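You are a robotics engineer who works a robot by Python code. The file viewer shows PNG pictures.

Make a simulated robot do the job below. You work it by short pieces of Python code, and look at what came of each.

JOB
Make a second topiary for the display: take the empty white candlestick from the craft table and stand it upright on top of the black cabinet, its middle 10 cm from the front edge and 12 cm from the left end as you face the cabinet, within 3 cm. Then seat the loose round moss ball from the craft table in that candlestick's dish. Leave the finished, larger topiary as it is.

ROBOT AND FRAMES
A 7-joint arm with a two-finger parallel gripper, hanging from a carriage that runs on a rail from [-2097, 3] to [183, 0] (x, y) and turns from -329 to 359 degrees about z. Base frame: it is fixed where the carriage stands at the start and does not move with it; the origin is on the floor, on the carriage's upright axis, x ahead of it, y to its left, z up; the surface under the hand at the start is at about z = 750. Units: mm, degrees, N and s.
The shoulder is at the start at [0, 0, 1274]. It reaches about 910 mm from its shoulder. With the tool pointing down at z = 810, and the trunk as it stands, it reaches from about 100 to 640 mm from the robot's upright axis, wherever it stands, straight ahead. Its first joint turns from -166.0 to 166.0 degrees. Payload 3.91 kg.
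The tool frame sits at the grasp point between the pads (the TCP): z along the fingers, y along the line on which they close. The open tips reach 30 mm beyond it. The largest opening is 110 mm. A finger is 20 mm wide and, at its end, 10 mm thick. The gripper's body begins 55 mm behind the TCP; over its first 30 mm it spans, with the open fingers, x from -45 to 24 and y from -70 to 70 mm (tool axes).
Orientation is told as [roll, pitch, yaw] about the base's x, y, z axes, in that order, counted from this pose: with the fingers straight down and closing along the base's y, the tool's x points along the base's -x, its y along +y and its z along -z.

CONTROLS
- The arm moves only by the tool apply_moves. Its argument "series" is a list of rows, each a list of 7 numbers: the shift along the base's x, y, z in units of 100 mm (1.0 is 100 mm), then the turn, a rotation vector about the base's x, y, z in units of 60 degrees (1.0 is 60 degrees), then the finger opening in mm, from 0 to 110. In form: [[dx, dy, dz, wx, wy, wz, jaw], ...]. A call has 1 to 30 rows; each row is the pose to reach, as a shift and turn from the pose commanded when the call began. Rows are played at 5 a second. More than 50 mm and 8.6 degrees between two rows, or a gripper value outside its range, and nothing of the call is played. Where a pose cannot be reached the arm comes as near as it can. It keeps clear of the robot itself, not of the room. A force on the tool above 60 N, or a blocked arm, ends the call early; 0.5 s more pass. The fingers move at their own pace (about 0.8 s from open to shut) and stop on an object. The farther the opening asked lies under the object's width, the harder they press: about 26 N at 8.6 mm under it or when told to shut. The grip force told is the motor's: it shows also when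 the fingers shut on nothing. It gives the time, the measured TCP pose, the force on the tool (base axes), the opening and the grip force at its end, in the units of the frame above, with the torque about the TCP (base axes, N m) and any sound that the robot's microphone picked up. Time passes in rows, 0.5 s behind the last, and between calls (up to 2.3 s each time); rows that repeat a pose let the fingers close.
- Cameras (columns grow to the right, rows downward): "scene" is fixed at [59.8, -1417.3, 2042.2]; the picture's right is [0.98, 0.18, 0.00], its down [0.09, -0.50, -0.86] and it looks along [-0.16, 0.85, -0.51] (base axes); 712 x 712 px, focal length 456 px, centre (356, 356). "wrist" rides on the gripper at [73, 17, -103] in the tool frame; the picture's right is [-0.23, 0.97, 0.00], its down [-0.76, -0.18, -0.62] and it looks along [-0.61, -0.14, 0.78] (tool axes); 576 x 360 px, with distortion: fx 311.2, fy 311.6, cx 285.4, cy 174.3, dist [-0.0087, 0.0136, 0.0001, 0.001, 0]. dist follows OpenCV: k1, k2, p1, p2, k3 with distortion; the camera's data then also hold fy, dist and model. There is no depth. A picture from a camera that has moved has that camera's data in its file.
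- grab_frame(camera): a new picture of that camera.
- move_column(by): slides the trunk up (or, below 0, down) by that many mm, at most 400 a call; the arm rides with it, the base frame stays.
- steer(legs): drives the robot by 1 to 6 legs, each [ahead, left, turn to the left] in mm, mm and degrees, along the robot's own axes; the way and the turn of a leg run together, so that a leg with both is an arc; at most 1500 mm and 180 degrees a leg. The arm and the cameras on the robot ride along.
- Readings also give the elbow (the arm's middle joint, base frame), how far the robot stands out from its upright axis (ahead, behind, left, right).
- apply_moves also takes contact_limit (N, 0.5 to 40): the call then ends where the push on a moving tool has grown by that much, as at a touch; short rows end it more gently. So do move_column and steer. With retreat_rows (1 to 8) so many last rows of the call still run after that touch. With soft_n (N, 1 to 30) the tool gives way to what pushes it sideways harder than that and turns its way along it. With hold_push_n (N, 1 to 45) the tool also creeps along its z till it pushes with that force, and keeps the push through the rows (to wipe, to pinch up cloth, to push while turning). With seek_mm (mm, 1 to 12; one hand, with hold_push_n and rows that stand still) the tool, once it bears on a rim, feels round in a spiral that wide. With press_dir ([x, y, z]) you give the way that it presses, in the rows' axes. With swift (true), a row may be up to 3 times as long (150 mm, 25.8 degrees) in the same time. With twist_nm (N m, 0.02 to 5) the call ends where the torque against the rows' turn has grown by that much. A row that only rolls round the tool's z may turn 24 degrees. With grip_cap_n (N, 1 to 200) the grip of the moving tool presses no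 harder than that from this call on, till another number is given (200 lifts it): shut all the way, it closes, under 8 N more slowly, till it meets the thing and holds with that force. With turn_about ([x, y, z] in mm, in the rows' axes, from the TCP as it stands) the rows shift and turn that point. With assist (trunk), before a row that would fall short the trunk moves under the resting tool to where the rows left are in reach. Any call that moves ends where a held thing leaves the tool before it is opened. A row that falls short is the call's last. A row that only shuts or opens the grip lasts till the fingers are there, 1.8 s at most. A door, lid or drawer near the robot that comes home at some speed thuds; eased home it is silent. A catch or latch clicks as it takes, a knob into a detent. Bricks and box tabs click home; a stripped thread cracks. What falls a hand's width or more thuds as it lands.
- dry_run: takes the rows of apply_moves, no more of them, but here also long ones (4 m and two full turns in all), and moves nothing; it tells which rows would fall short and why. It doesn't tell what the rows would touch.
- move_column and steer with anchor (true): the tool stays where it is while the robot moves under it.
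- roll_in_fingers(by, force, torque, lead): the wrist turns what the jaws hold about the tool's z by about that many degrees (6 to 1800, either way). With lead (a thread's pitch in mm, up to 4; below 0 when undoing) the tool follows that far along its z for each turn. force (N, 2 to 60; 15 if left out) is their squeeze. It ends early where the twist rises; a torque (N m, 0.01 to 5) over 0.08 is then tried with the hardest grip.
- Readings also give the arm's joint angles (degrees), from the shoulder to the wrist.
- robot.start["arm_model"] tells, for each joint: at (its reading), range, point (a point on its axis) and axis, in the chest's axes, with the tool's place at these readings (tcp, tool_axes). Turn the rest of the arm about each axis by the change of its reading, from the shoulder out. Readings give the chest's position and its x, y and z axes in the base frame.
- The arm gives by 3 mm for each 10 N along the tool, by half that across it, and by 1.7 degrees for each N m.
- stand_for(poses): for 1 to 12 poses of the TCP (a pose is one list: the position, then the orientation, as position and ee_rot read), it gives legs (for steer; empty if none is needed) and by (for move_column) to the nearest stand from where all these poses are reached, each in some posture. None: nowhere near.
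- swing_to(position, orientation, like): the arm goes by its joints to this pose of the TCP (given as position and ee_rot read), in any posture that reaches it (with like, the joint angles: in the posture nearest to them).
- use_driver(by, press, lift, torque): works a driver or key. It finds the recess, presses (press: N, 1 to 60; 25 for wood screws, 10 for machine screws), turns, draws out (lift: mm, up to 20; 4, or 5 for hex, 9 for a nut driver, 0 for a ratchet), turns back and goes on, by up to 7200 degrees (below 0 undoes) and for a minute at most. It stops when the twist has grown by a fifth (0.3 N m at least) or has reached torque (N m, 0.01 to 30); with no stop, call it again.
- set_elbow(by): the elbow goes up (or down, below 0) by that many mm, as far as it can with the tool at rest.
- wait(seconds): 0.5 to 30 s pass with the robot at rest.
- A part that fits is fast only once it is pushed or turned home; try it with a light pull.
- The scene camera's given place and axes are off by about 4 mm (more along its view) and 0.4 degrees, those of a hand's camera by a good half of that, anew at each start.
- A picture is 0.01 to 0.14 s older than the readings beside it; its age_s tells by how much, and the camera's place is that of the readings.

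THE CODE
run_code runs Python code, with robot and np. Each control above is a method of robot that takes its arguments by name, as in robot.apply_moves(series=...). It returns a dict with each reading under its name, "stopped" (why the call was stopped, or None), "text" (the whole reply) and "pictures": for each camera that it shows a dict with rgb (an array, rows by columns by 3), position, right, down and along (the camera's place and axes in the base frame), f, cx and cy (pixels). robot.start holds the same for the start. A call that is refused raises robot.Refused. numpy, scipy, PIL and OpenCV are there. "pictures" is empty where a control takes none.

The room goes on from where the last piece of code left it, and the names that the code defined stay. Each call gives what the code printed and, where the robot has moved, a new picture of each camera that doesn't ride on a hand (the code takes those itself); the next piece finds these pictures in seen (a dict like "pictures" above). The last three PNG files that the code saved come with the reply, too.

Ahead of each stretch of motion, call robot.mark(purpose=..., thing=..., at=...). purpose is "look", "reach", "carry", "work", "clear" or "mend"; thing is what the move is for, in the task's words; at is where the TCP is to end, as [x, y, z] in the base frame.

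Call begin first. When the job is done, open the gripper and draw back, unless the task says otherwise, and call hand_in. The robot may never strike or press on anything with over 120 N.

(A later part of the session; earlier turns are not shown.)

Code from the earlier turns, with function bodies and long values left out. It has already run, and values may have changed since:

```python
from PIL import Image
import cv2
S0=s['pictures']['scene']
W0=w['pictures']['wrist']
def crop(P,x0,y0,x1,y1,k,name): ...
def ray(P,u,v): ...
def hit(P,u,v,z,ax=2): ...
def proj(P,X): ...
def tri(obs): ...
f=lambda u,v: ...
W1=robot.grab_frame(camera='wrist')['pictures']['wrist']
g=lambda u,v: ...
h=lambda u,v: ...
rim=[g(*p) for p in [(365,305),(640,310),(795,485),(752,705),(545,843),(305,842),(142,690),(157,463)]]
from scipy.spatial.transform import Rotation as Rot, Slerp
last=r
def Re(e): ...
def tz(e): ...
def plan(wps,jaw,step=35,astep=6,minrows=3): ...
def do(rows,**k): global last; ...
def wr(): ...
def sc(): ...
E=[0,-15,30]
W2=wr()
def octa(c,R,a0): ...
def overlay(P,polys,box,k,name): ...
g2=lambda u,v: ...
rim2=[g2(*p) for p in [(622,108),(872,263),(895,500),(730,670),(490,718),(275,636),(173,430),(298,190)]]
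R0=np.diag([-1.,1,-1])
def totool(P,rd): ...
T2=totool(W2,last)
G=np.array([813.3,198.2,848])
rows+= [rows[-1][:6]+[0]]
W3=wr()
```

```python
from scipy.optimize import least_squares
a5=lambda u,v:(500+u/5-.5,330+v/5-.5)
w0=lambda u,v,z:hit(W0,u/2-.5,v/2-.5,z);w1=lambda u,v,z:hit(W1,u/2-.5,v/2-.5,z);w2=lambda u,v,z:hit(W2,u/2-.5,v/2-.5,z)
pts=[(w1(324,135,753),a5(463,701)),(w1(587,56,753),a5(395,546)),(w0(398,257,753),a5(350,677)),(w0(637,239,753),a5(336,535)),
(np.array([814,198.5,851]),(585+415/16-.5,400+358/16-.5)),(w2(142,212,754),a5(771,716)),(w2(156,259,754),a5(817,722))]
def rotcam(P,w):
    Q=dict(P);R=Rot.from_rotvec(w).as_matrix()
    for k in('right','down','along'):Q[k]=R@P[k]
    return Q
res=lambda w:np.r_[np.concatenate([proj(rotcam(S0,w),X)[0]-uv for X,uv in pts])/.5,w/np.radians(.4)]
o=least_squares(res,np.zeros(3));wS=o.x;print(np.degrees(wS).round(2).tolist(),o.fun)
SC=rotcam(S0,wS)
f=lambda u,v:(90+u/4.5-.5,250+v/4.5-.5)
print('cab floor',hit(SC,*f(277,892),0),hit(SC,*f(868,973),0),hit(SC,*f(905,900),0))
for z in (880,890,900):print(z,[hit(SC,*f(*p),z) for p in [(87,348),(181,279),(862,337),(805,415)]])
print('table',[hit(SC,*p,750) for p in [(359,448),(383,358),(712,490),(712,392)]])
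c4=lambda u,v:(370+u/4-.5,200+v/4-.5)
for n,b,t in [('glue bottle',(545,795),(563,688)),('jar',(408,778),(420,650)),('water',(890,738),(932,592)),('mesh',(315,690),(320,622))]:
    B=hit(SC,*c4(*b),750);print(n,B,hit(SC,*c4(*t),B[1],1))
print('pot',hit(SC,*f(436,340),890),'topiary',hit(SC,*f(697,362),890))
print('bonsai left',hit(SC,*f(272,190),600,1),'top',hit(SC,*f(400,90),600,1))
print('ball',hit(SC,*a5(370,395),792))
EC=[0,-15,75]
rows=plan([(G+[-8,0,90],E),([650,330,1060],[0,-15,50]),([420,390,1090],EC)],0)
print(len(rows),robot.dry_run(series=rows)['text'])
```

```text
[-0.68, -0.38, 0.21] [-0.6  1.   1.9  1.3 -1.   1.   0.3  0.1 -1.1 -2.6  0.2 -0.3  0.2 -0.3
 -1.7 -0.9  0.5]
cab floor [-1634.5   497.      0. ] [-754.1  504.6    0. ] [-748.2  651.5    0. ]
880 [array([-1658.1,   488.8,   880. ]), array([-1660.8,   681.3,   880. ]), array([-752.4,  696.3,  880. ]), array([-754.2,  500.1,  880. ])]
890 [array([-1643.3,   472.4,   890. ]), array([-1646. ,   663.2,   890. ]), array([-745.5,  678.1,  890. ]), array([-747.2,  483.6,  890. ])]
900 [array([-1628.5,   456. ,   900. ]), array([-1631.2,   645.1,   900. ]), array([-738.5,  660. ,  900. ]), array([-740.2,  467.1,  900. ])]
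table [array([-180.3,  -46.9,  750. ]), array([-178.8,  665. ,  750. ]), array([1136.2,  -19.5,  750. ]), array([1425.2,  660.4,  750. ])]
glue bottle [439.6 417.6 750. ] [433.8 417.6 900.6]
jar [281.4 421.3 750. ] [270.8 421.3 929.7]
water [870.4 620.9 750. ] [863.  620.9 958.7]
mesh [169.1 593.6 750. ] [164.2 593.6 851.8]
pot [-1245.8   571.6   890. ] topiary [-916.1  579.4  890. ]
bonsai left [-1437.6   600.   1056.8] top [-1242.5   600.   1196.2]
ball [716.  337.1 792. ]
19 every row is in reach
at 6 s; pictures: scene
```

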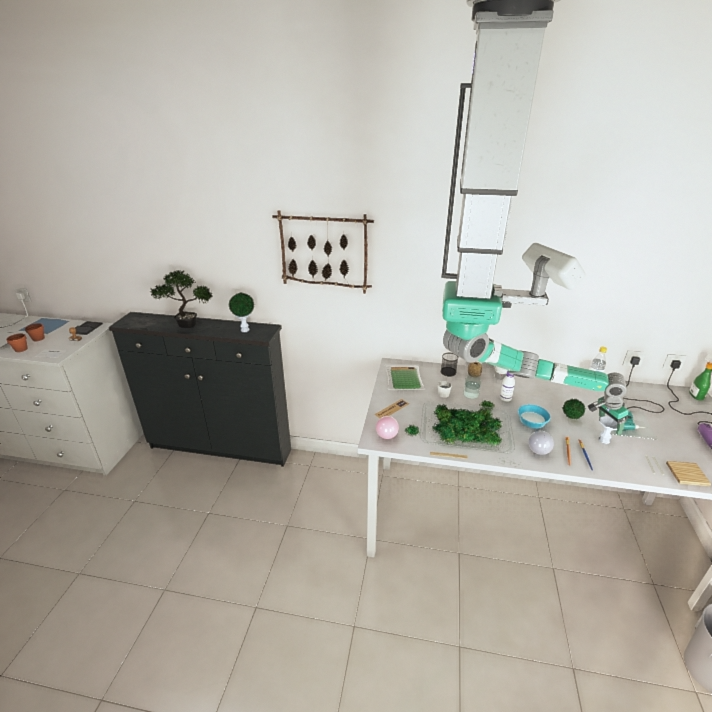

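```python
EC=[0,-15,75]
rows=plan([(G+[-8,0,90],E),([660,300,1055],[0,-15,50]),([450,355,1085],EC)],0)
d=robot.dry_run(series=rows)['text'];print(d)
if 'every row' in d:
    robot.mark(purpose='carry',thing='empty white candlestick',at=[-1535,590,985])
    do(rows);W4=wr();crop(W4,0,0,576,360,2,'a.png');rd4=last;S4=sc()
```

```text
every row is in reach
time_s: 7.9
position: [779.1, 216.1, 982.6]
ee_rot: [-0.2, -15.1, 32.9]
force: [-0.3, 0.6, 0.6]
torque: [0.01, -0.01, 0.02]
gripper_width: 61.6
grasp_force: 0.8
joint angles: [-53.3, 61.3, 66.0, 77.4, -44.8, -93.2, -44.7]
elbow: [396.1, 234.5, 1114.2]
joints allow a turn about the tool's z of: [230.0, -190.0]
trunk travel left (down, up): [-276.0, 304.0]
robot x, y, heading: [178.8, 2.8, -0.2]
stands out: [639.0, 99.0, 316.0, 99.0]
chest position: [179.2, -0.0, 1273.5]
chest axes: [[1.0, 0.0, -0.0001], [0.0, 1.0, 0.0001], [0.0001, -0.0001, 1.0]]
stopped in row 6: the held thing left the tool; the commanded pose is now the measured one
at 9 s; pictures: scene, a.png
```

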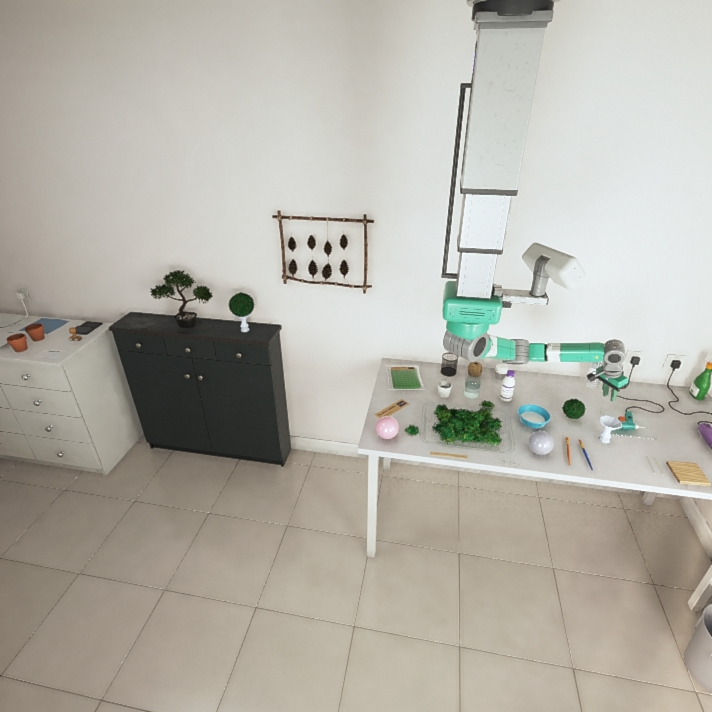

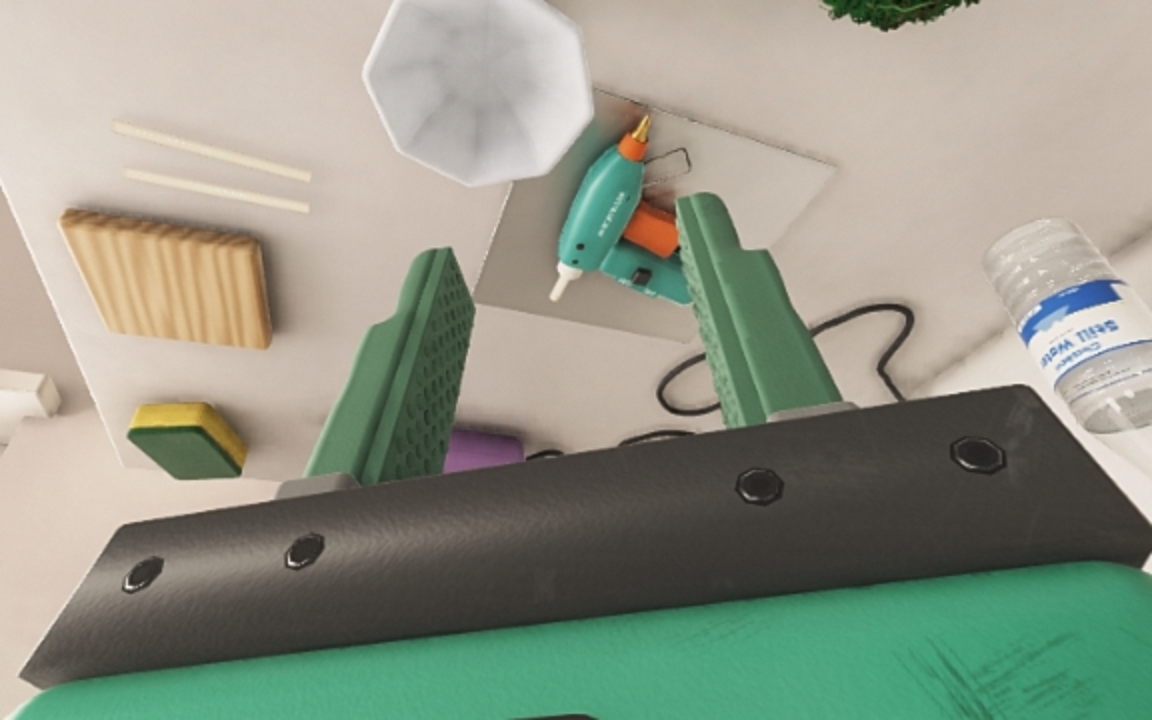

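```python
W4=wr();S4=sc()
overlay(W4,[octa([815.5,199.4,850],43,7.8)],(160,0,320,120),6,'a.png')
for p in [(582,28),(595,112),(552,172),(470,186),(396,151),(362,76)]:print(hit(W4,p[0]/2-.5,p[1]/2-.5,850))
print(octa([815.5,199.4,850],43,7.8))
A=np.hstack([np.array(Image.fromarray(P['rgb']).crop((590,405,630,450)).resize((560,630),Image.BICUBIC)) for P in (S0,S4)]);Image.fromarray(A).save('b.png')
crop(W3,160,0,420,230,4.5,'c.png')
print(robot.grab_frame(camera='wrist')['text'])
```

```text
[782.5 227.6 850. ]
[810.6 243.7 850. ]
[841.9 237.  850. ]
[859.2 206.4 850. ]
[851.1 174.8 850. ]
[823.2 159.3 850. ]
[[858.1 205.2 850. ]
 [841.5 233.7 850. ]
 [809.7 242.  850. ]
 [781.2 225.4 850. ]
 [772.9 193.6 850. ]
 [789.5 165.1 850. ]
 [821.3 156.8 850. ]
 [849.8 173.4 850. ]]
taken
at 10 s; pictures: a.png, b.png, c.png
```

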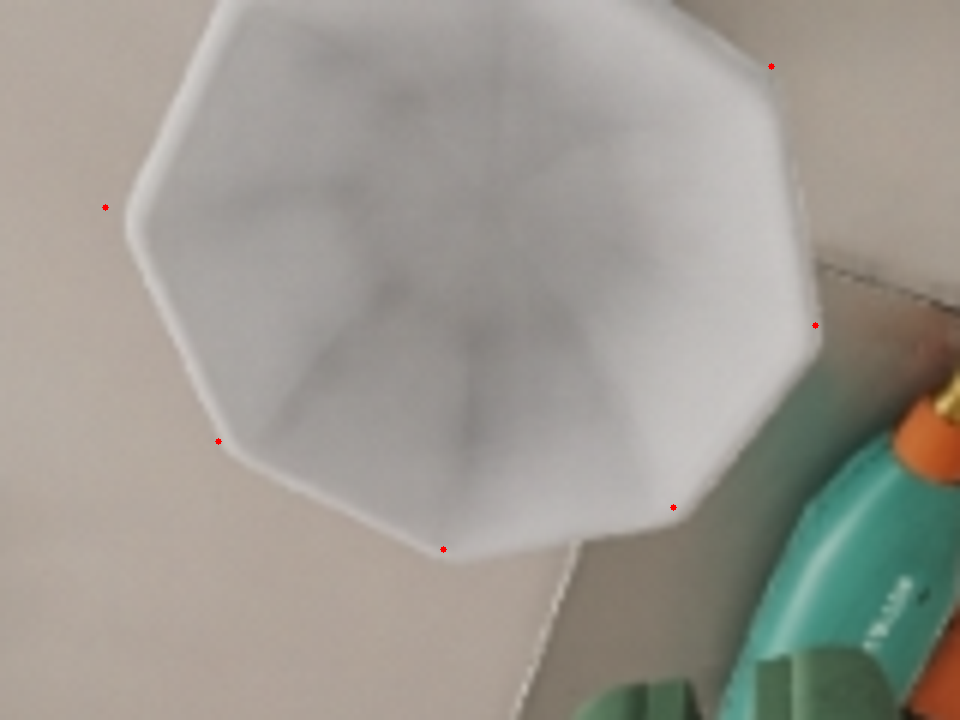

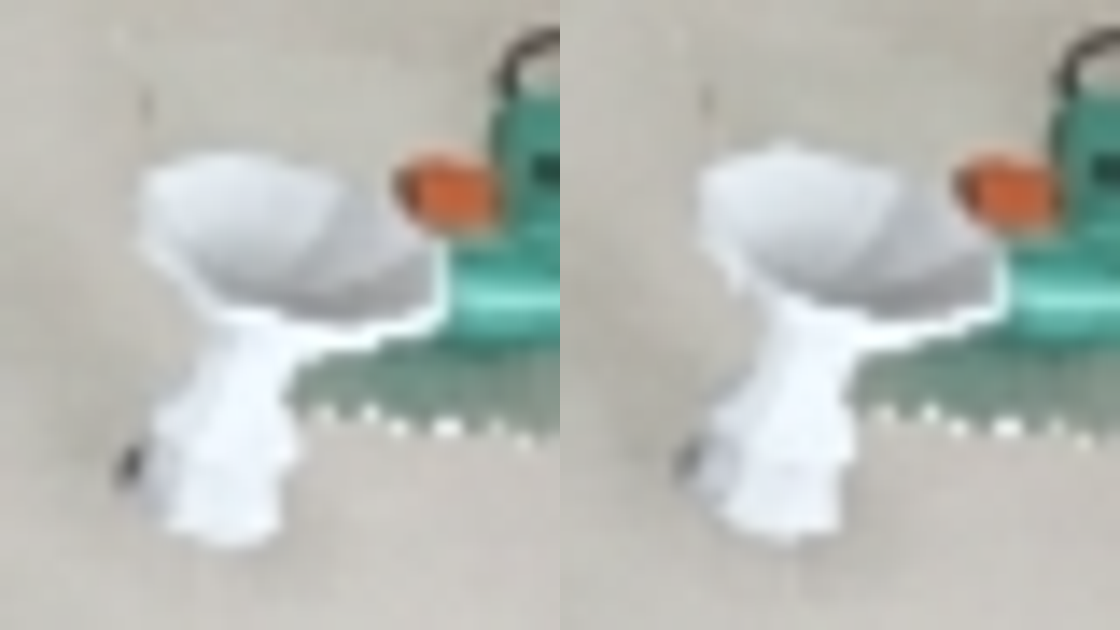

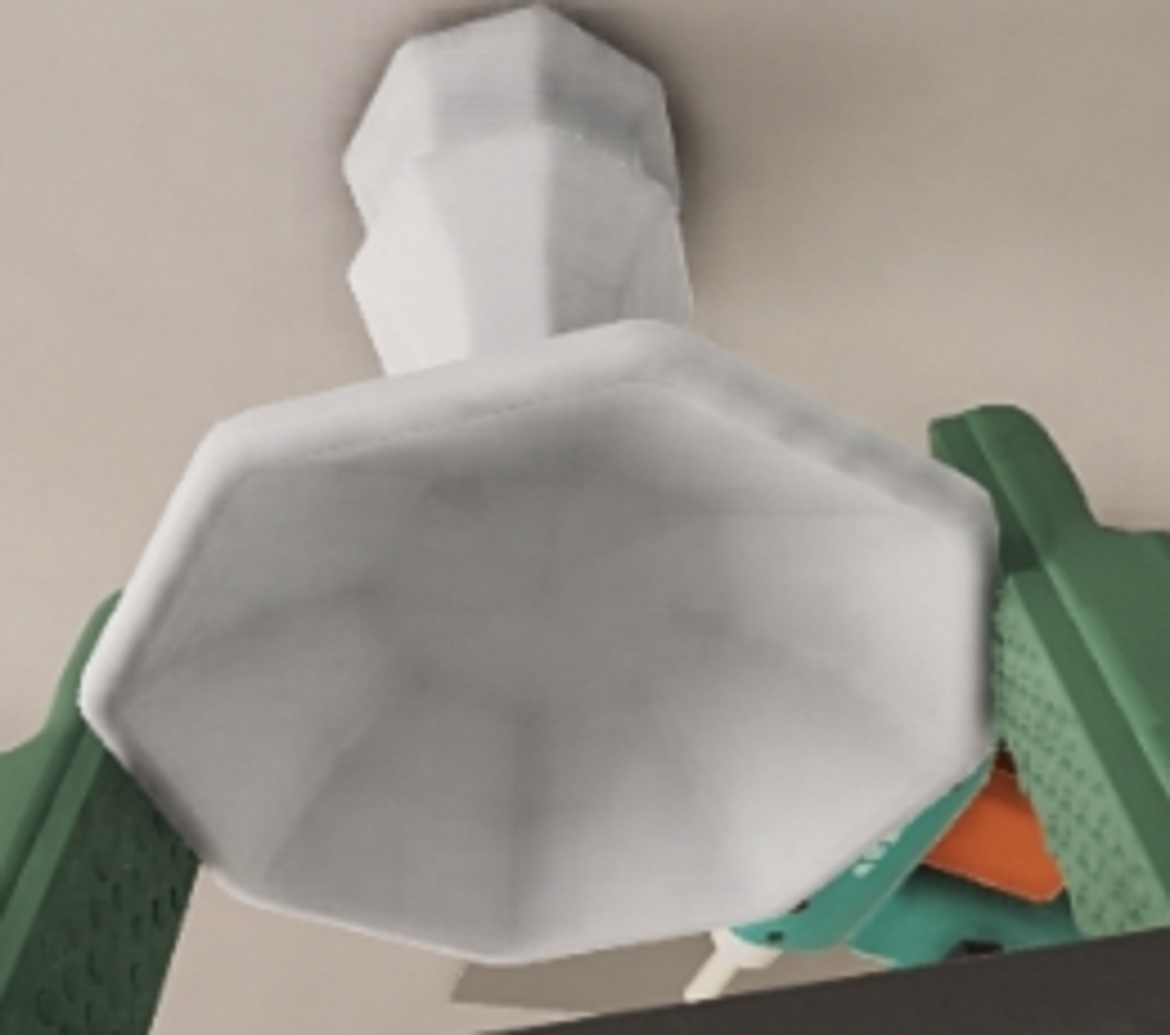

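```python
AM=robot.start['arm_model']
def fk(q,chest):
    R=np.eye(3);t=np.zeros(3);pts=[]
    for qi,a0,p,ax in zip(q,AM['at'],AM['point'],AM['axis']):
        p=np.array(p);ax=np.array(ax)/np.linalg.norm(ax)
        pts.append(R@p+t+chest)
        Ri=Rot.from_rotvec(ax*np.radians(qi-a0)).as_matrix()
        t=t+R@(p-Ri@p);R=R@Ri
    return R@np.array(AM['tcp'])+t+chest,R@np.array(AM['tool_axes']).T,np.array(pts)
lo,hi=np.array(AM['range']).T
def ik(p,Rm,q0,chest):
    def rs(q):
        P,R,_=fk(q,chest);return np.r_[P-p,300*Rot.from_matrix(R@Rm.T).as_rotvec(),0.05*(q-q0)]
    o=least_squares(rs,np.clip(q0,lo+.01,hi-.01),bounds=(lo,hi));return o.x,np.linalg.norm(o.fun[:6])
def sim(rows,every=3):
    q=np.array(last['joint angles']);ch=np.array(last['chest position'])
    for i,rw in enumerate(rows):
        p=np.array(last['position'])+100*np.array(rw[:3]);Rm=(Rot.from_rotvec(np.radians(60*np.array(rw[3:6])))*Re(last['ee_rot'])).as_matrix()@R0
        q,e=ik(p,Rm,q,ch)
        if i%every==0 or i==len(rows)-1:
            pt=fk(q,ch)[2];print(i,q,round(e,1),'tcp',p,'elbow',pt[3],'wrist',pt[5],'cam',p+Rm@[73,17,-103])
    return q
ES=[0,75,-105];print(tz(ES),Re(ES).apply([-1,0,0]))
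CS=np.array([816,200.5,808]);PRE=CS-90*tz(ES)
rows=plan([(PRE+[0,0,130],ES)],(62,70),astep=7.5);print(len(rows))
q=sim(rows);print(robot.dry_run(series=rows)['text'])
ch=np.array(last['chest position'])-[0,0,130];q2,e=ik(CS,Re(ES).as_matrix()@R0,q,ch);print(q2,e,fk(q2,ch)[2])
print('grey ball',hit(W0,208,55,797),'bowl',hit(SC,534,415,800))
# stem profile: silhouettes in W0 and W3 against the known axis
def prof(P,uv,c):
    d=ray(P,*uv);o=P['position'];t=np.dot(np.array(c)-o[:2],d[:2])/np.dot(d[:2],d[:2]);X=o+t*d;return round(X[2]-751,1),round(float(np.cross(d[:2]/np.linalg.norm(d[:2]),X[:2]-c)),1)
for p in [(222,350),(252,495),(300,540),(345,580),(362,635),(600,410),(570,490),(555,550),(552,595)]:print(p,prof(W0,h(*p),[815,196.5]))
t16=lambda u,v:(220+u/16-.5,285+v/16-.5)
cT=hit(SC,*t16(402,728),885);print(cT)
for p in [(330,725),(325,660),(345,605),(343,565),(300,535),(250,500),(478,712),(463,645),(422,595),(420,550),(455,505)]:
    a=prof(SC,t16(*p),cT[:2]);print(p,round(a[0]+751-885,1),a[1])
```

```text
[ 0.2  0.9 -0.3] [0.1 0.2 1. ]
23
0 [-52.8  62.   66.5  76.7 -45.2 -94.2 -43.2] 0.0 tcp [779.3 214.5 982.3] elbow [ 400.9  234.9 1120.1] wrist [ 738.1  183.8 1180.7] cam [ 689.1  177.4 1064.2]
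3 [-47.   67.1  71.6  70.  -46.4 -99.1 -31.2] 0.0 tcp [781.2 201.9 979.6] elbow [ 431.9  218.7 1146.3] wrist [ 769.6  148.4 1177.1] cam [ 700.7  171.5 1073.6]
6 [ -40.3   71.4   78.4   63.1  -46.2 -103.4  -17.2] 0.0 tcp [783.2 187.7 976.5] elbow [ 462.   191.4 1167.5] wrist [ 796.8  102.4 1162.5] cam [ 717.6  159.8 1082.1]
9 [ -33.9   74.2   86.1   57.8  -44.6 -106.3   -2.8] 0.0 tcp [785.3 173.4 973.5] elbow [ 484.5  160.4 1179.1] wrist [ 811.7   54.2 1138.2] cam [ 736.7  142.4 1087.1]
12 [ -28.9   75.7   94.5   55.3  -42.1 -108.    11.3] 0.0 tcp [787.3 159.2 970.4] elbow [ 498.4  133.2 1183. ] wrist [ 812.6    8.6 1107.2] cam [ 755.5  119.7 1087.3]
15 [ -25.6   76.7  103.2   56.3  -39.2 -108.6   24.8] 0.0 tcp [789.4 145.  967.4] elbow [ 505.4  115.6 1183.6] wrist [ 799.7  -30.2 1073.4] cam [ 771.7   92.9 1082.3]
18 [ -24.    78.1  112.1   60.6  -36.  -108.2   37.5] 0.0 tcp [791.4 130.8 964.3] elbow [ 508.6  108.5 1186.4] wrist [ 775.   -58.6 1041.1] cam [ 783.3   63.7 1072.4]
21 [ -23.5   80.1  119.8   66.5  -33.2 -106.6   48.2] 0.0 tcp [793.3 118.1 961.6] elbow [ 510.5  108.4 1194. ] wrist [ 746.2  -73.6 1017. ] cam [ 788.7   37.5 1060.2]
22 [ -23.4   80.4  120.8   67.3  -32.8 -106.3   49.5] 0.0 tcp [793.5 116.5 961.3] elbow [ 510.8  108.7 1195.4] wrist [ 742.3  -74.7 1014.4] cam [ 789.1   34.3 1058.5]
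every row is in reach
[-26.8  78.4 123.7  57.3 -30.3 -94.5  52.5] 0.01665716994966823 [[ 179.2    0.  1246.3]
 [ 179.2    0.  1143.5]
 [ 272.5   47.1 1122. ]
 [ 500.5  127.1 1051.5]
 [ 600.1  109.8  993.7]
 [ 764.8    9.2  861.1]
 [ 782.3   74.5  843. ]]
grey ball [534.6  76.8 797. ] bowl [534.1 245.3 800. ]
(222, 350) (np.float64(5.3), -23.4)
(252, 495) (np.float64(31.1), -22.4)
(300, 540) (np.float64(39.3), -17.7)
(345, 580) (np.float64(46.6), -13.3)
(362, 635) (np.float64(55.6), -12.4)
(600, 410) (np.float64(27.2), 19.7)
(570, 490) (np.float64(38.8), 14.2)
(555, 550) (np.float64(47.7), 11.0)
(552, 595) (np.float64(54.4), 9.5)
[-918.9  587.8  885. ]
(330, 725) 4.4 23.0
(325, 660) 28.6 21.6
(345, 605) 47.8 12.7
(343, 565) 62.4 11.5
(300, 535) 75.1 23.7
(250, 500) 89.9 37.8
(478, 712) 2.7 -25.3
(463, 645) 28.2 -23.3
(422, 595) 48.2 -12.3
(420, 550) 64.7 -13.6
(455, 505) 79.7 -26.7
at 10 s; pictures: scene
```

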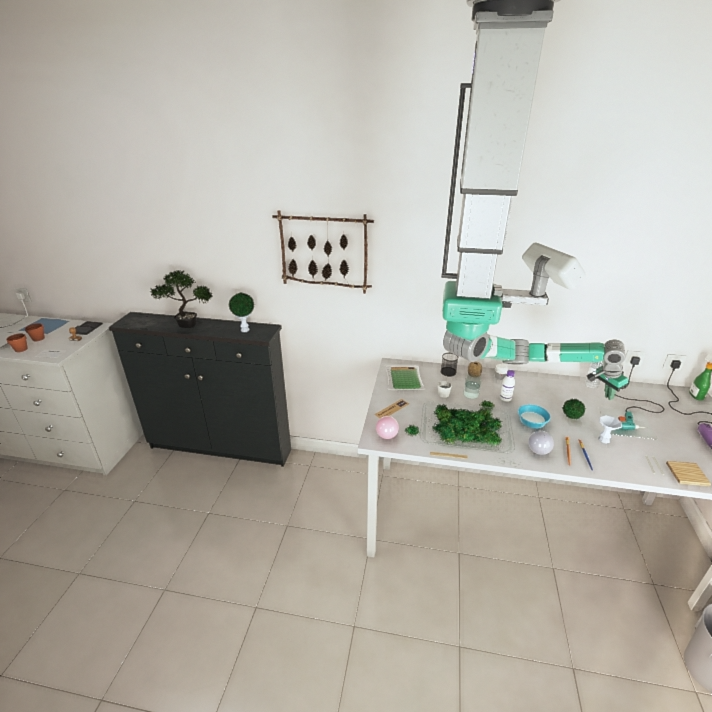

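```python
robot.mark(purpose='mend',thing='empty white candlestick',at=CS.tolist())
do(rows)
if not last['stopped'] and np.linalg.norm(np.array(last['position'])-PRE-[0,0,130])<6:
    W5=wr()
    last=robot.move_column(by=-130);print(last['text'])
W6=wr();S6=sc();rd6=last;crop(W6,0,0,576,360,2,'a.png');crop(S6,500,330,712,500,5,'b.png')
```

```text
time_s: 15.4
position: [793.2, 115.6, 961.0]
ee_rot: [0.4, 74.8, -104.7]
force: [0.2, -0.3, 0.1]
torque: [0.01, -0.01, -0.04]
gripper_width: 70.9
grasp_force: 0.1
joint angles: [-23.4, 80.3, 120.4, 67.1, -32.6, -106.1, 49.7]
elbow: [506.8, 108.3, 1192.9]
joints allow a turn about the tool's z of: [130.0, -260.0]
trunk travel left (down, up): [-276.0, 304.0]
robot x, y, heading: [178.8, 2.8, -0.2]
stands out: [668.0, 94.0, 192.0, 126.0]
chest position: [179.2, -0.1, 1272.7]
chest axes: [[1.0, 0.0, 0.0], [0.0, 1.0, 0.0], [0.0, 0.0, 1.0]]
time_s: 17.6
position: [793.4, 115.7, 832.9]
ee_rot: [0.6, 74.7, -104.6]
force: [0.9, 0.0, 0.8]
torque: [-0.03, -0.02, 0.02]
gripper_width: 70.9
grasp_force: 0.1
joint angles: [-23.3, 80.4, 120.6, 67.0, -32.9, -106.0, 49.6]
elbow: [509.1, 111.4, 1065.8]
trunk travel left (down, up): [-146.0, 434.0]
robot x, y, heading: [178.8, 2.8, -0.2]
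stands out: [669.0, 94.0, 191.0, 126.0]
chest position: [177.8, -0.4, 1143.2]
chest axes: [[1.0, 0.0, 0.0], [0.0, 1.0, 0.0], [0.0, 0.0, 1.0]]
at 18 s; pictures: scene, a.png, b.png
```

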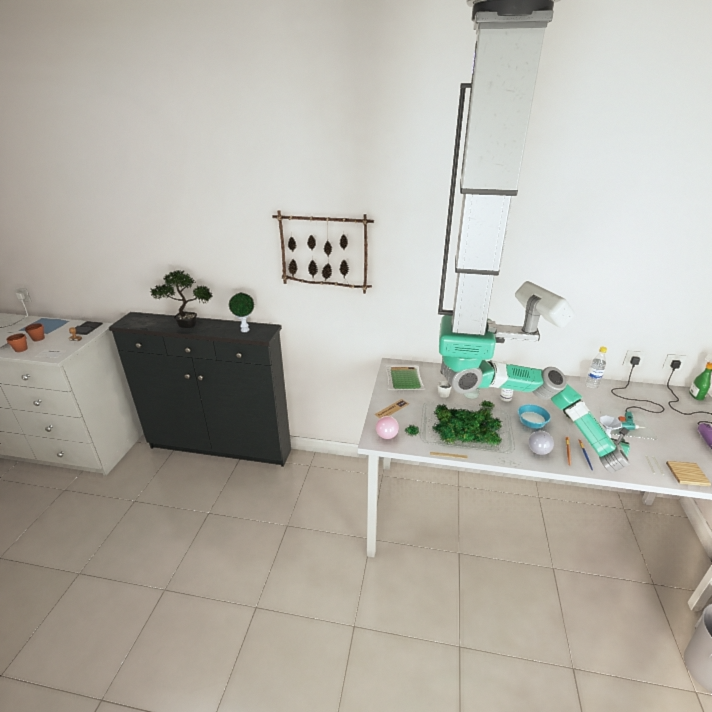

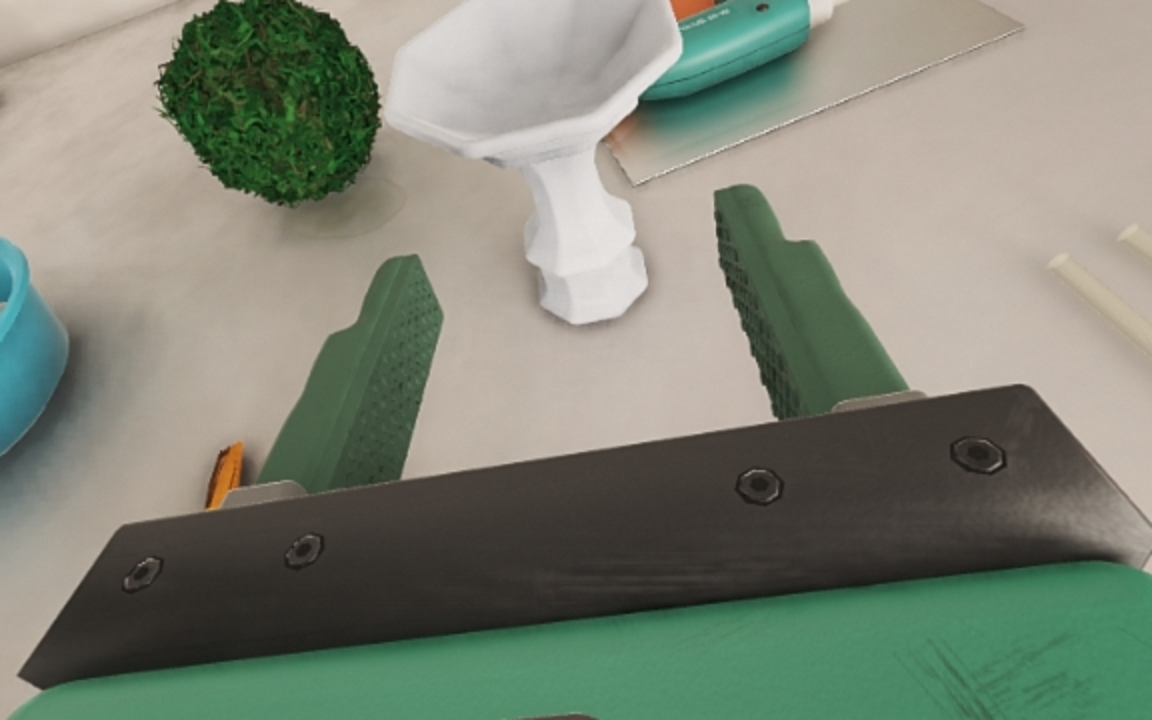

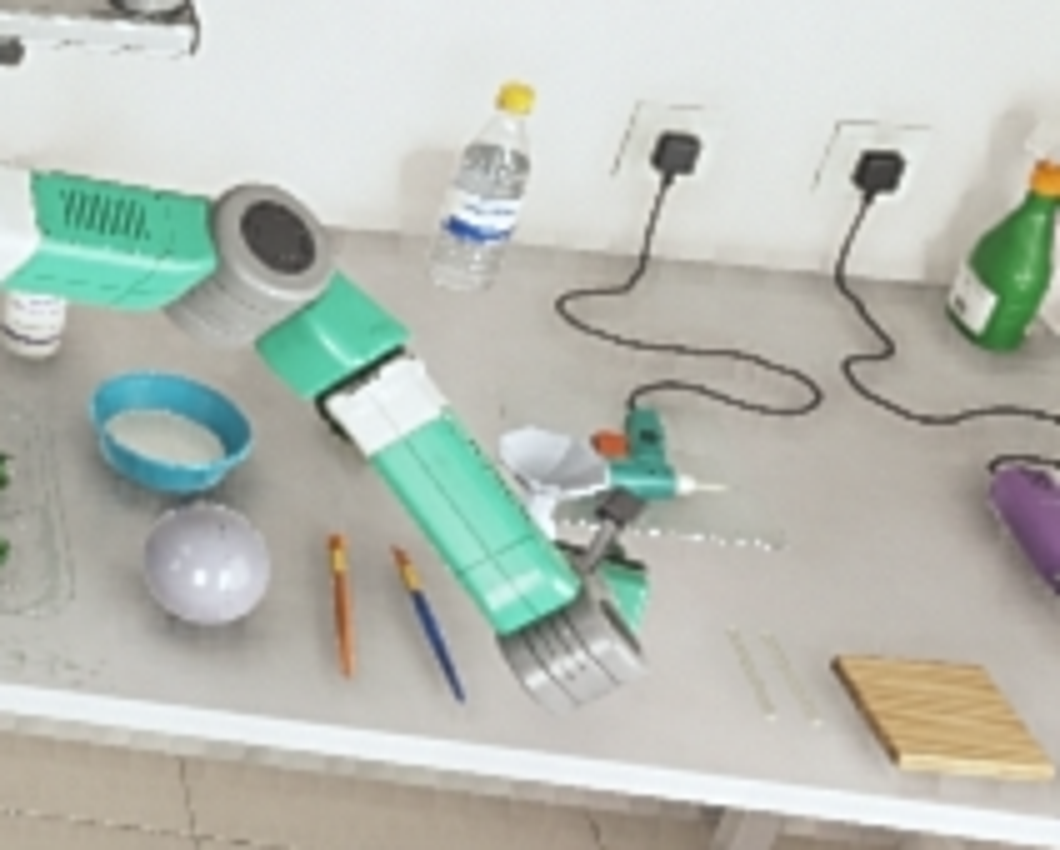

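```python
c=[816,200.5]
overlay(W6,[octa(c+[850],43,7.8),octa(c+[751],22,7.8),octa(c+[778],21,7.8),octa(c+[807],12,7.8)],(180,0,360,180),5.5,'a.png')
crop(W5,0,0,576,360,2,'b.png')
def ballpts(P,seed):
    hsv=cv2.cvtColor(P['rgb'],cv2.COLOR_RGB2HSV);r_=P['rgb'].astype(int)
    m=((r_[...,2]<55)&(r_[...,0]<90)).astype(np.uint8)
    m=cv2.morphologyEx(m,cv2.MORPH_CLOSE,np.ones((5,5),np.uint8));m=cv2.morphologyEx(m,cv2.MORPH_OPEN,np.ones((5,5),np.uint8))
    n,l=cv2.connectedComponents(m);m=(l==l[seed[1],seed[0]]).astype(np.uint8)
    C=max(cv2.findContours(m,cv2.RETR_EXTERNAL,cv2.CHAIN_APPROX_NONE)[0],key=len)[:,0]
    return C[(C[:,0]>1)&(C[:,1]>1)&(C[:,0]<574)][::3]
obsB=[(P,np.array([ray(P,*map(float,p)) for p in ballpts(P,s_)])) for P,s_ in [(W1,(450,20)),(W2,(535,15)),(W6,(135,50))]]
def rb(x):return np.concatenate([np.linalg.norm(np.cross(x[:3]-P['position'],D),axis=1)-x[3] for P,D in obsB])
o=least_squares(rb,[716,337,793,43],loss='soft_l1');print(o.x,np.std(o.fun),[len(D) for _,D in obsB]);BALL=o.x
```

```text
[715.5 337.  797.3  45.3] 1.915832018433203 [50, 36, 97]
at 18 s; pictures: a.png, b.png
```

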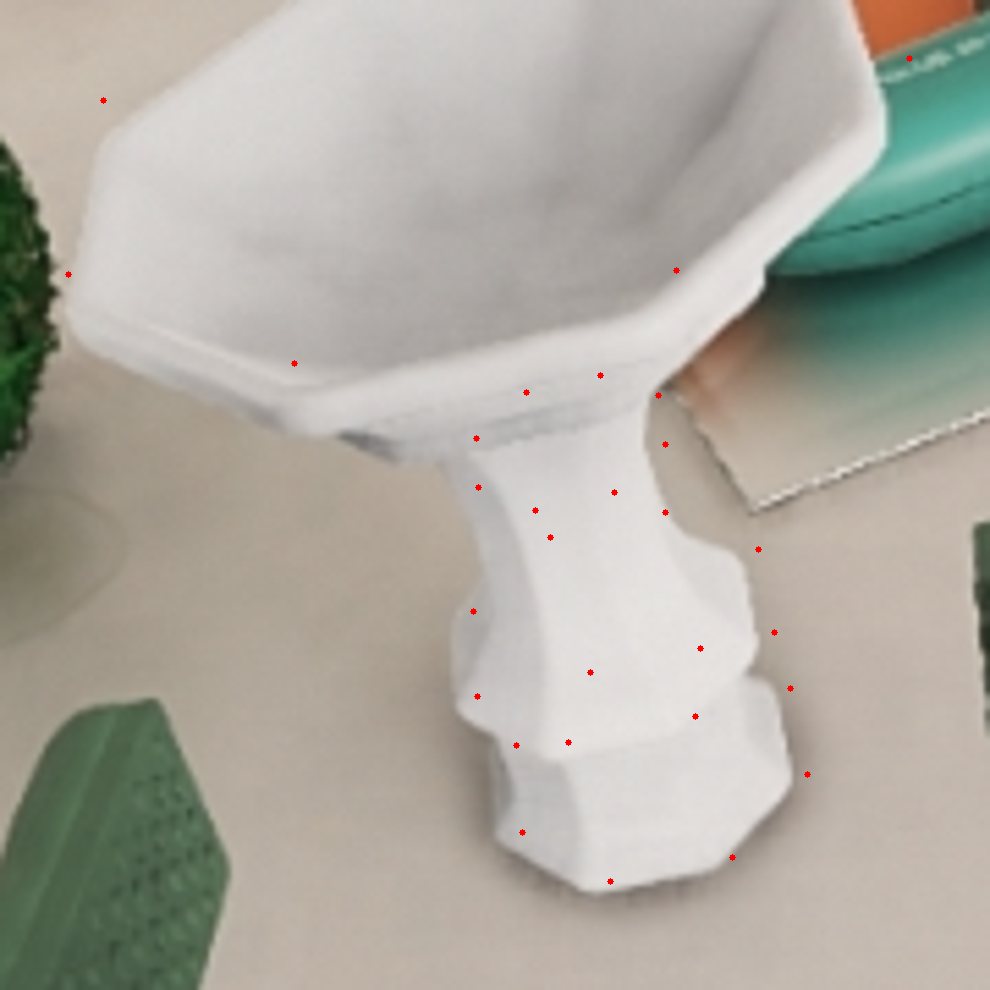

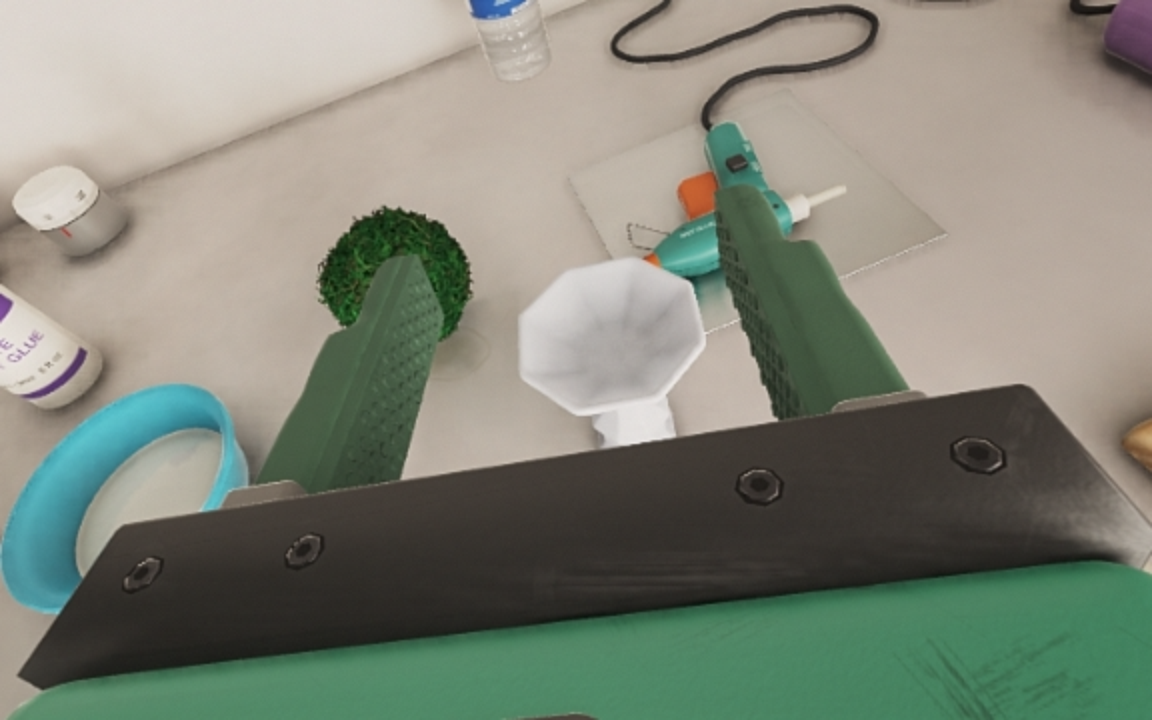

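```python
CS=np.array([813.7,200,806]);G2=CS-4*tz(ES)
robot.mark(purpose='reach',thing='empty white candlestick',at=G2.tolist())
rows=plan([(G2,ES)],(71,60),step=25);rows+=[rows[-1][:6]+[0]]
do(rows,grip_cap_n=200);W7=wr();rd7=last;crop(W7,0,0,576,360,2,'a.png')
```

```text
time_s: 19.8
position: [813.1, 196.7, 805.7]
ee_rot: [-0.8, 75.3, -105.5]
force: [0.5, 0.5, -0.2]
torque: [0.01, -0.04, 0.01]
gripper_width: 25.4
grasp_force: 26.6
joint angles: [-26.6, 77.5, 122.8, 57.1, -29.2, -95.4, 52.8]
elbow: [498.0, 125.4, 1048.8]
joints allow a turn about the tool's z of: [130.0, -260.0]
trunk travel left (down, up): [-146.0, 434.0]
robot x, y, heading: [178.8, 2.8, -0.2]
stands out: [677.0, 95.0, 233.0, 95.0]
chest position: [177.7, -0.3, 1143.2]
chest axes: [[1.0, 0.0, 0.0], [0.0, 1.0, 0.0], [0.0, 0.0, 1.0]]
at 20 s; pictures: scene, a.png
```

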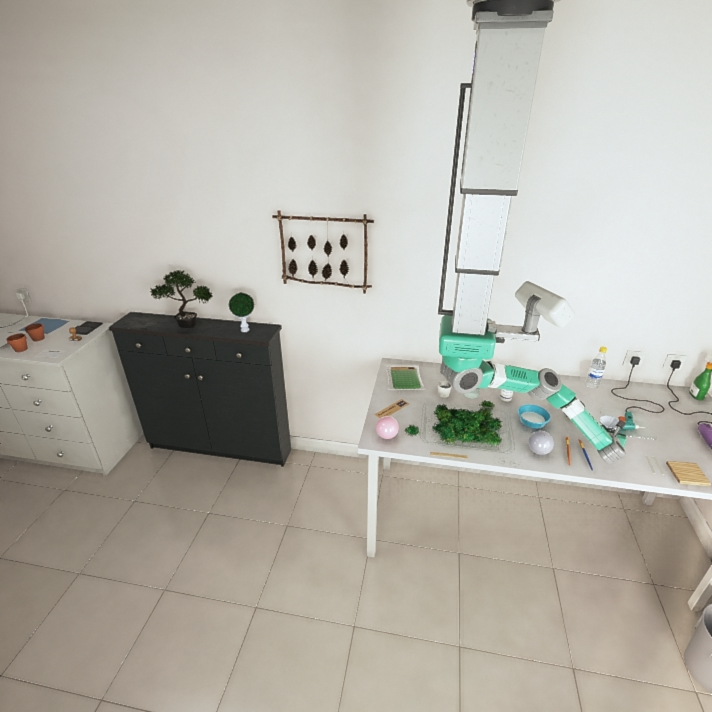

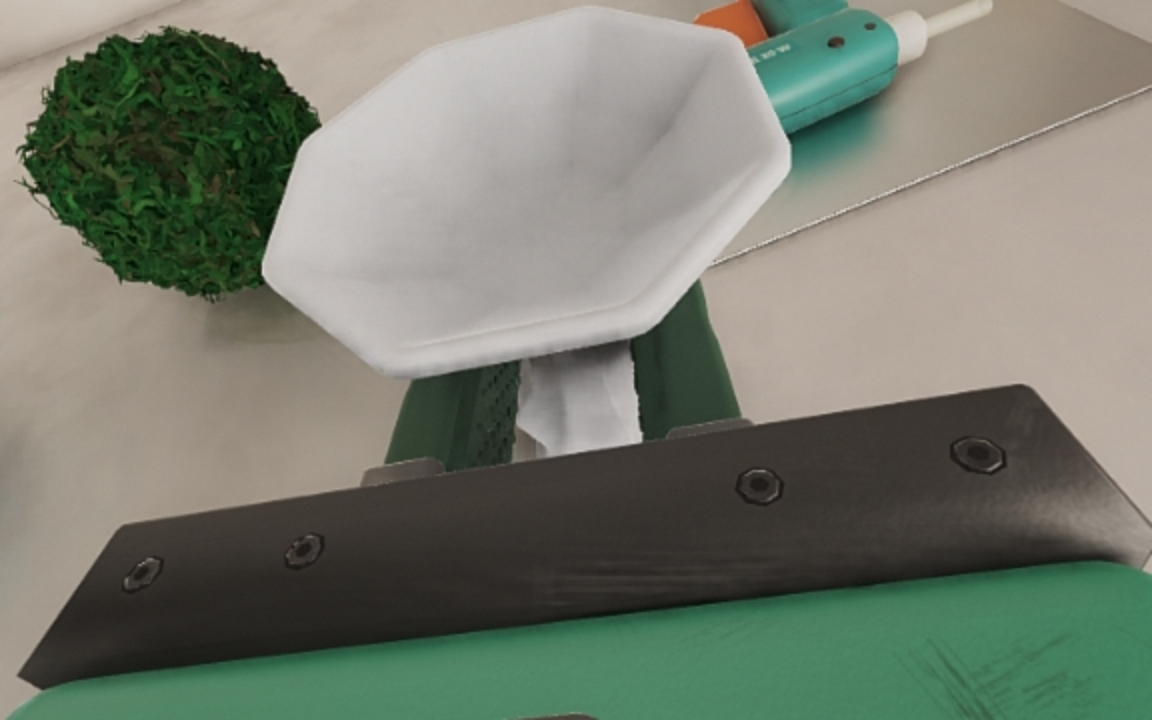

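```python
robot.mark(purpose='carry',thing='empty white candlestick',at=[-1535,590,940])
rows=plan([(G2+[0,0,25],ES)],0,step=15)
do(rows);W8=wr();rd8=last;crop(W8,0,0,576,360,2,'a.png')
crop(S0,0,280,170,490,5,'b.png')
B=hit(SC,105,475,0);print('chest foot',B,'top',hit(SC,62,363,B[1],1))
```

```text
time_s: 21.0
position: [813.3, 197.2, 832.1]
ee_rot: [0.2, 74.7, -104.7]
force: [0.2, 0.8, -1.8]
torque: [0.0, 0.03, 0.04]
gripper_width: 25.5
grasp_force: 25.5
joint angles: [-28.2, 81.1, 122.8, 61.8, -31.2, -97.0, 52.9]
elbow: [501.8, 138.6, 1070.6]
joints allow a turn about the tool's z of: [130.0, -260.0]
trunk travel left (down, up): [-146.0, 434.0]
robot x, y, heading: [178.8, 2.8, -0.2]
stands out: [677.0, 96.0, 232.0, 96.0]
chest position: [178.3, -0.4, 1143.4]
chest axes: [[1.0, 0.0, -0.0001], [0.0, 1.0, -0.0001], [0.0001, 0.0001, 1.0]]
chest foot [-1772.7   230.3     0. ] top [-1765.1   230.3   795.6]
at 21 s; pictures: scene, a.png, b.png
```

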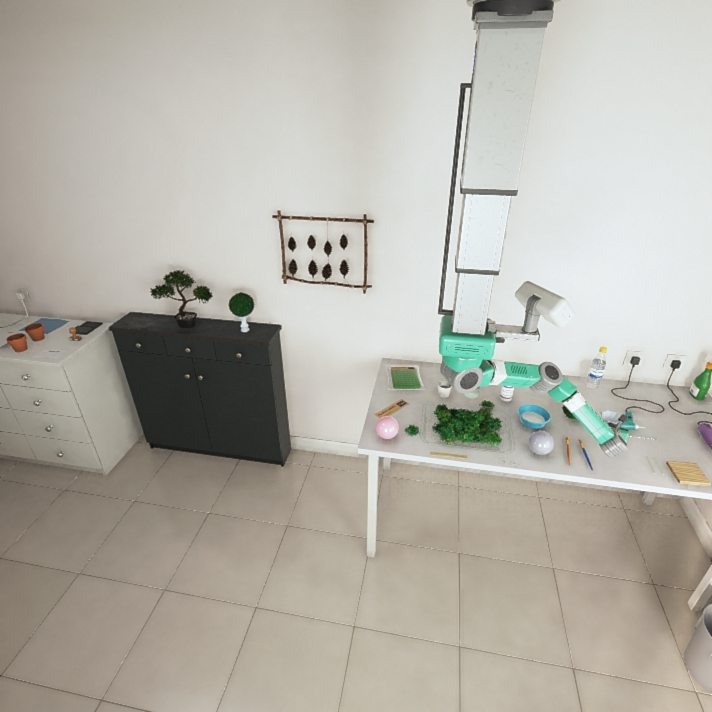

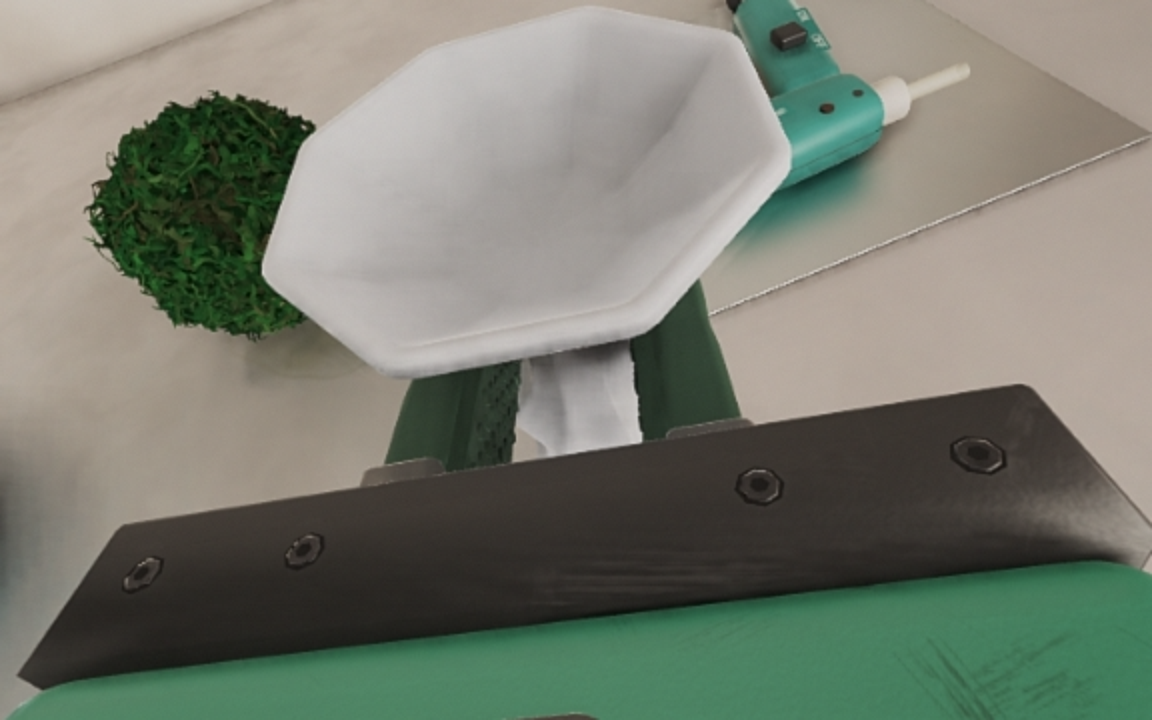

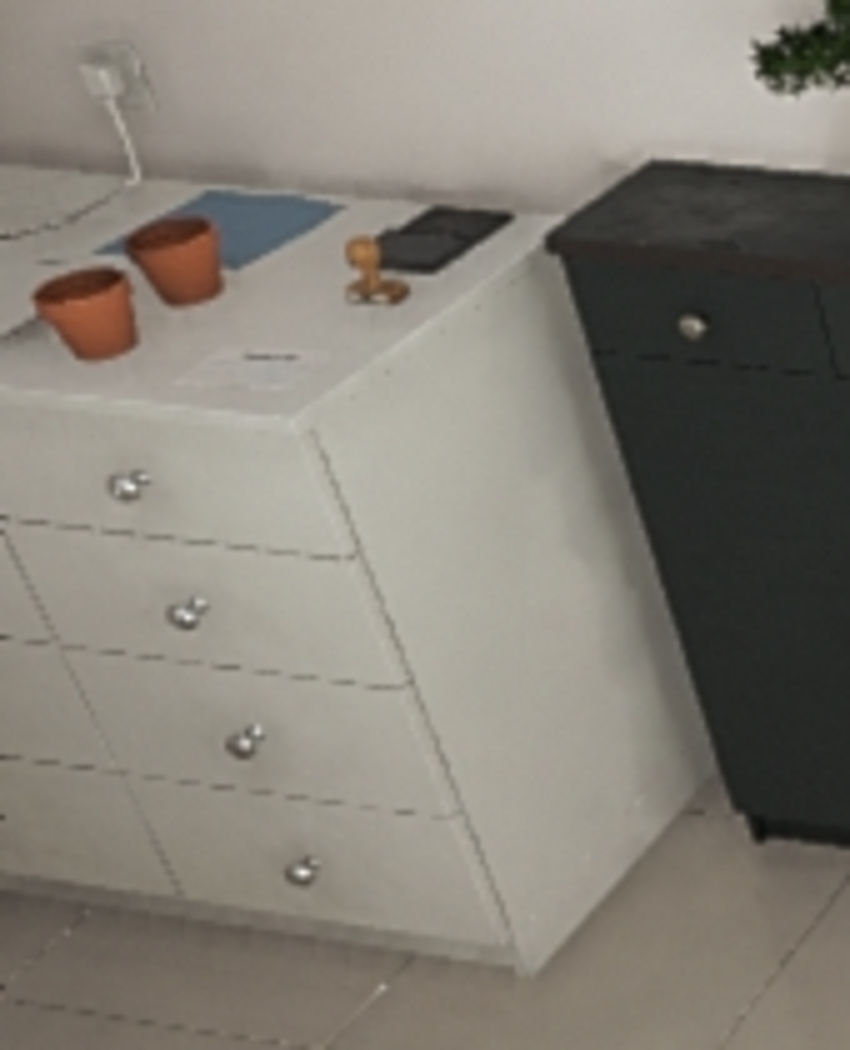

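```python
def camat(p,e):
    Rm=Re(e).as_matrix()@R0;Q=dict(T2);Q['position']=np.array(p)+Rm@T2['position']
    for k in('right','down','along'):Q[k]=Rm@T2[k]
    return Q
EC=[0,75,-115]
rows=plan([([790,215,930],[0,75,-107]),([660,320,1010],EC)],0)
q=sim(rows);print(robot.dry_run(series=rows)['text'])
for p in ([-1560,320,1010],[-1545,480,985],[-1535,585,965]):
    print(proj(camat(p,EC),[[-1655,490,885],[-1655,685,885],[-1400,490,885]]))
    ch=np.array([-2040,3,1143.]);q,e=ik(np.array(p),Re(EC).as_matrix()@R0,q,ch);print(q,e,fk(q,ch)[2][[3,5]])
# in-hand pose of the dish
rim8=np.array([(588,5),(738,33),(793,157),(655,318),(385,368),(262,268),(303,143),(428,48)])/2-.5
def fitrim(P,uv,x0,R=42.9,order=-1):
    def mk(x):
        a=np.radians(x[5]+order*45*np.arange(len(uv)))
        return x[:3]+Rot.from_rotvec(np.radians([x[3],x[4],0])).apply(R*np.stack([np.cos(a),np.sin(a),0*a],1))
    o=least_squares(lambda x:(proj(P,mk(x))-uv).ravel(),x0);return o.x,np.abs(o.fun).max()
print(fitrim(W7,rim8,[814,200,848,0,0,98]))
```

```text
0 [-29.4  82.7 122.5  64.4 -31.5 -97.7  53.3] 0.0 tcp [812.4 197.8 844.2] elbow [ 498.9  144.  1078.3] wrist [761.1   6.8 898.2] cam [808.  116.  941.8]
3 [ -37.8   92.8  120.1   81.1  -33.4 -102.2   55. ] 0.0 tcp [792.1 213.4 925.9] elbow [ 479.7  192.1 1142.1] wrist [734.8  23.9 979. ] cam [ 785.   131.3 1023. ]
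6 [ -50.1  101.6  118.3   98.7  -33.4 -102.    54.9] 0.0 tcp [743.  252.5 980.6] elbow [ 429.5  248.3 1197.4] wrist [ 674.8   66.7 1033.8] cam [ 731.2  171.  1077.8]
9 [-66.2 109.3 118.  115.2 -29.7 -96.   53.7] 0.0 tcp [ 670.6  311.4 1008.7] elbow [ 346.6  298.6 1244.2] wrist [ 588.8  131.1 1061.8] cam [ 652.8  231.  1105.9]
10 [-68.4 110.1 118.2 117.  -28.7 -94.7  53.5] 0.0 tcp [ 660.  320. 1010.] elbow [ 334.   303.6 1249.2] wrist [ 576.3  140.5 1063.1] cam [ 641.3  239.8 1107.2]
every row is in reach
[[153.1 176.1]
 [124.4  84.9]
 [360.8  62.1]]
[-68.4 110.2 118.1 117.6 -28.9 -95.3  53.3] 0.0005592317549635809 [[-1883.9   306.7  1249.2]
 [-1643.7   140.5  1063.1]]
[[161.7 329.6]
 [119.  147. ]
 [475.4 136. ]]
[-74.6 106.9 124.1  97.4 -21.2 -71.6  57.8] 0.02347745484791947 [[-1918.2   328.8  1226.1]
 [-1628.7   300.5  1038.1]]
[[167.3 615.1]
 [109.2 219.1]
 [659.3 245.6]]
[-73.6 101.  127.   76.6 -18.6 -55.   61.1] 0.025055496362696092 [[-1911.4   333.5  1188.7]
 [-1618.7   405.5  1018.1]]
(array([813.9, 201.2, 845.3,   0.5,   0.9,  53.7]), np.float64(2.0149641250960144))
at 21 s; pictures: scene
```

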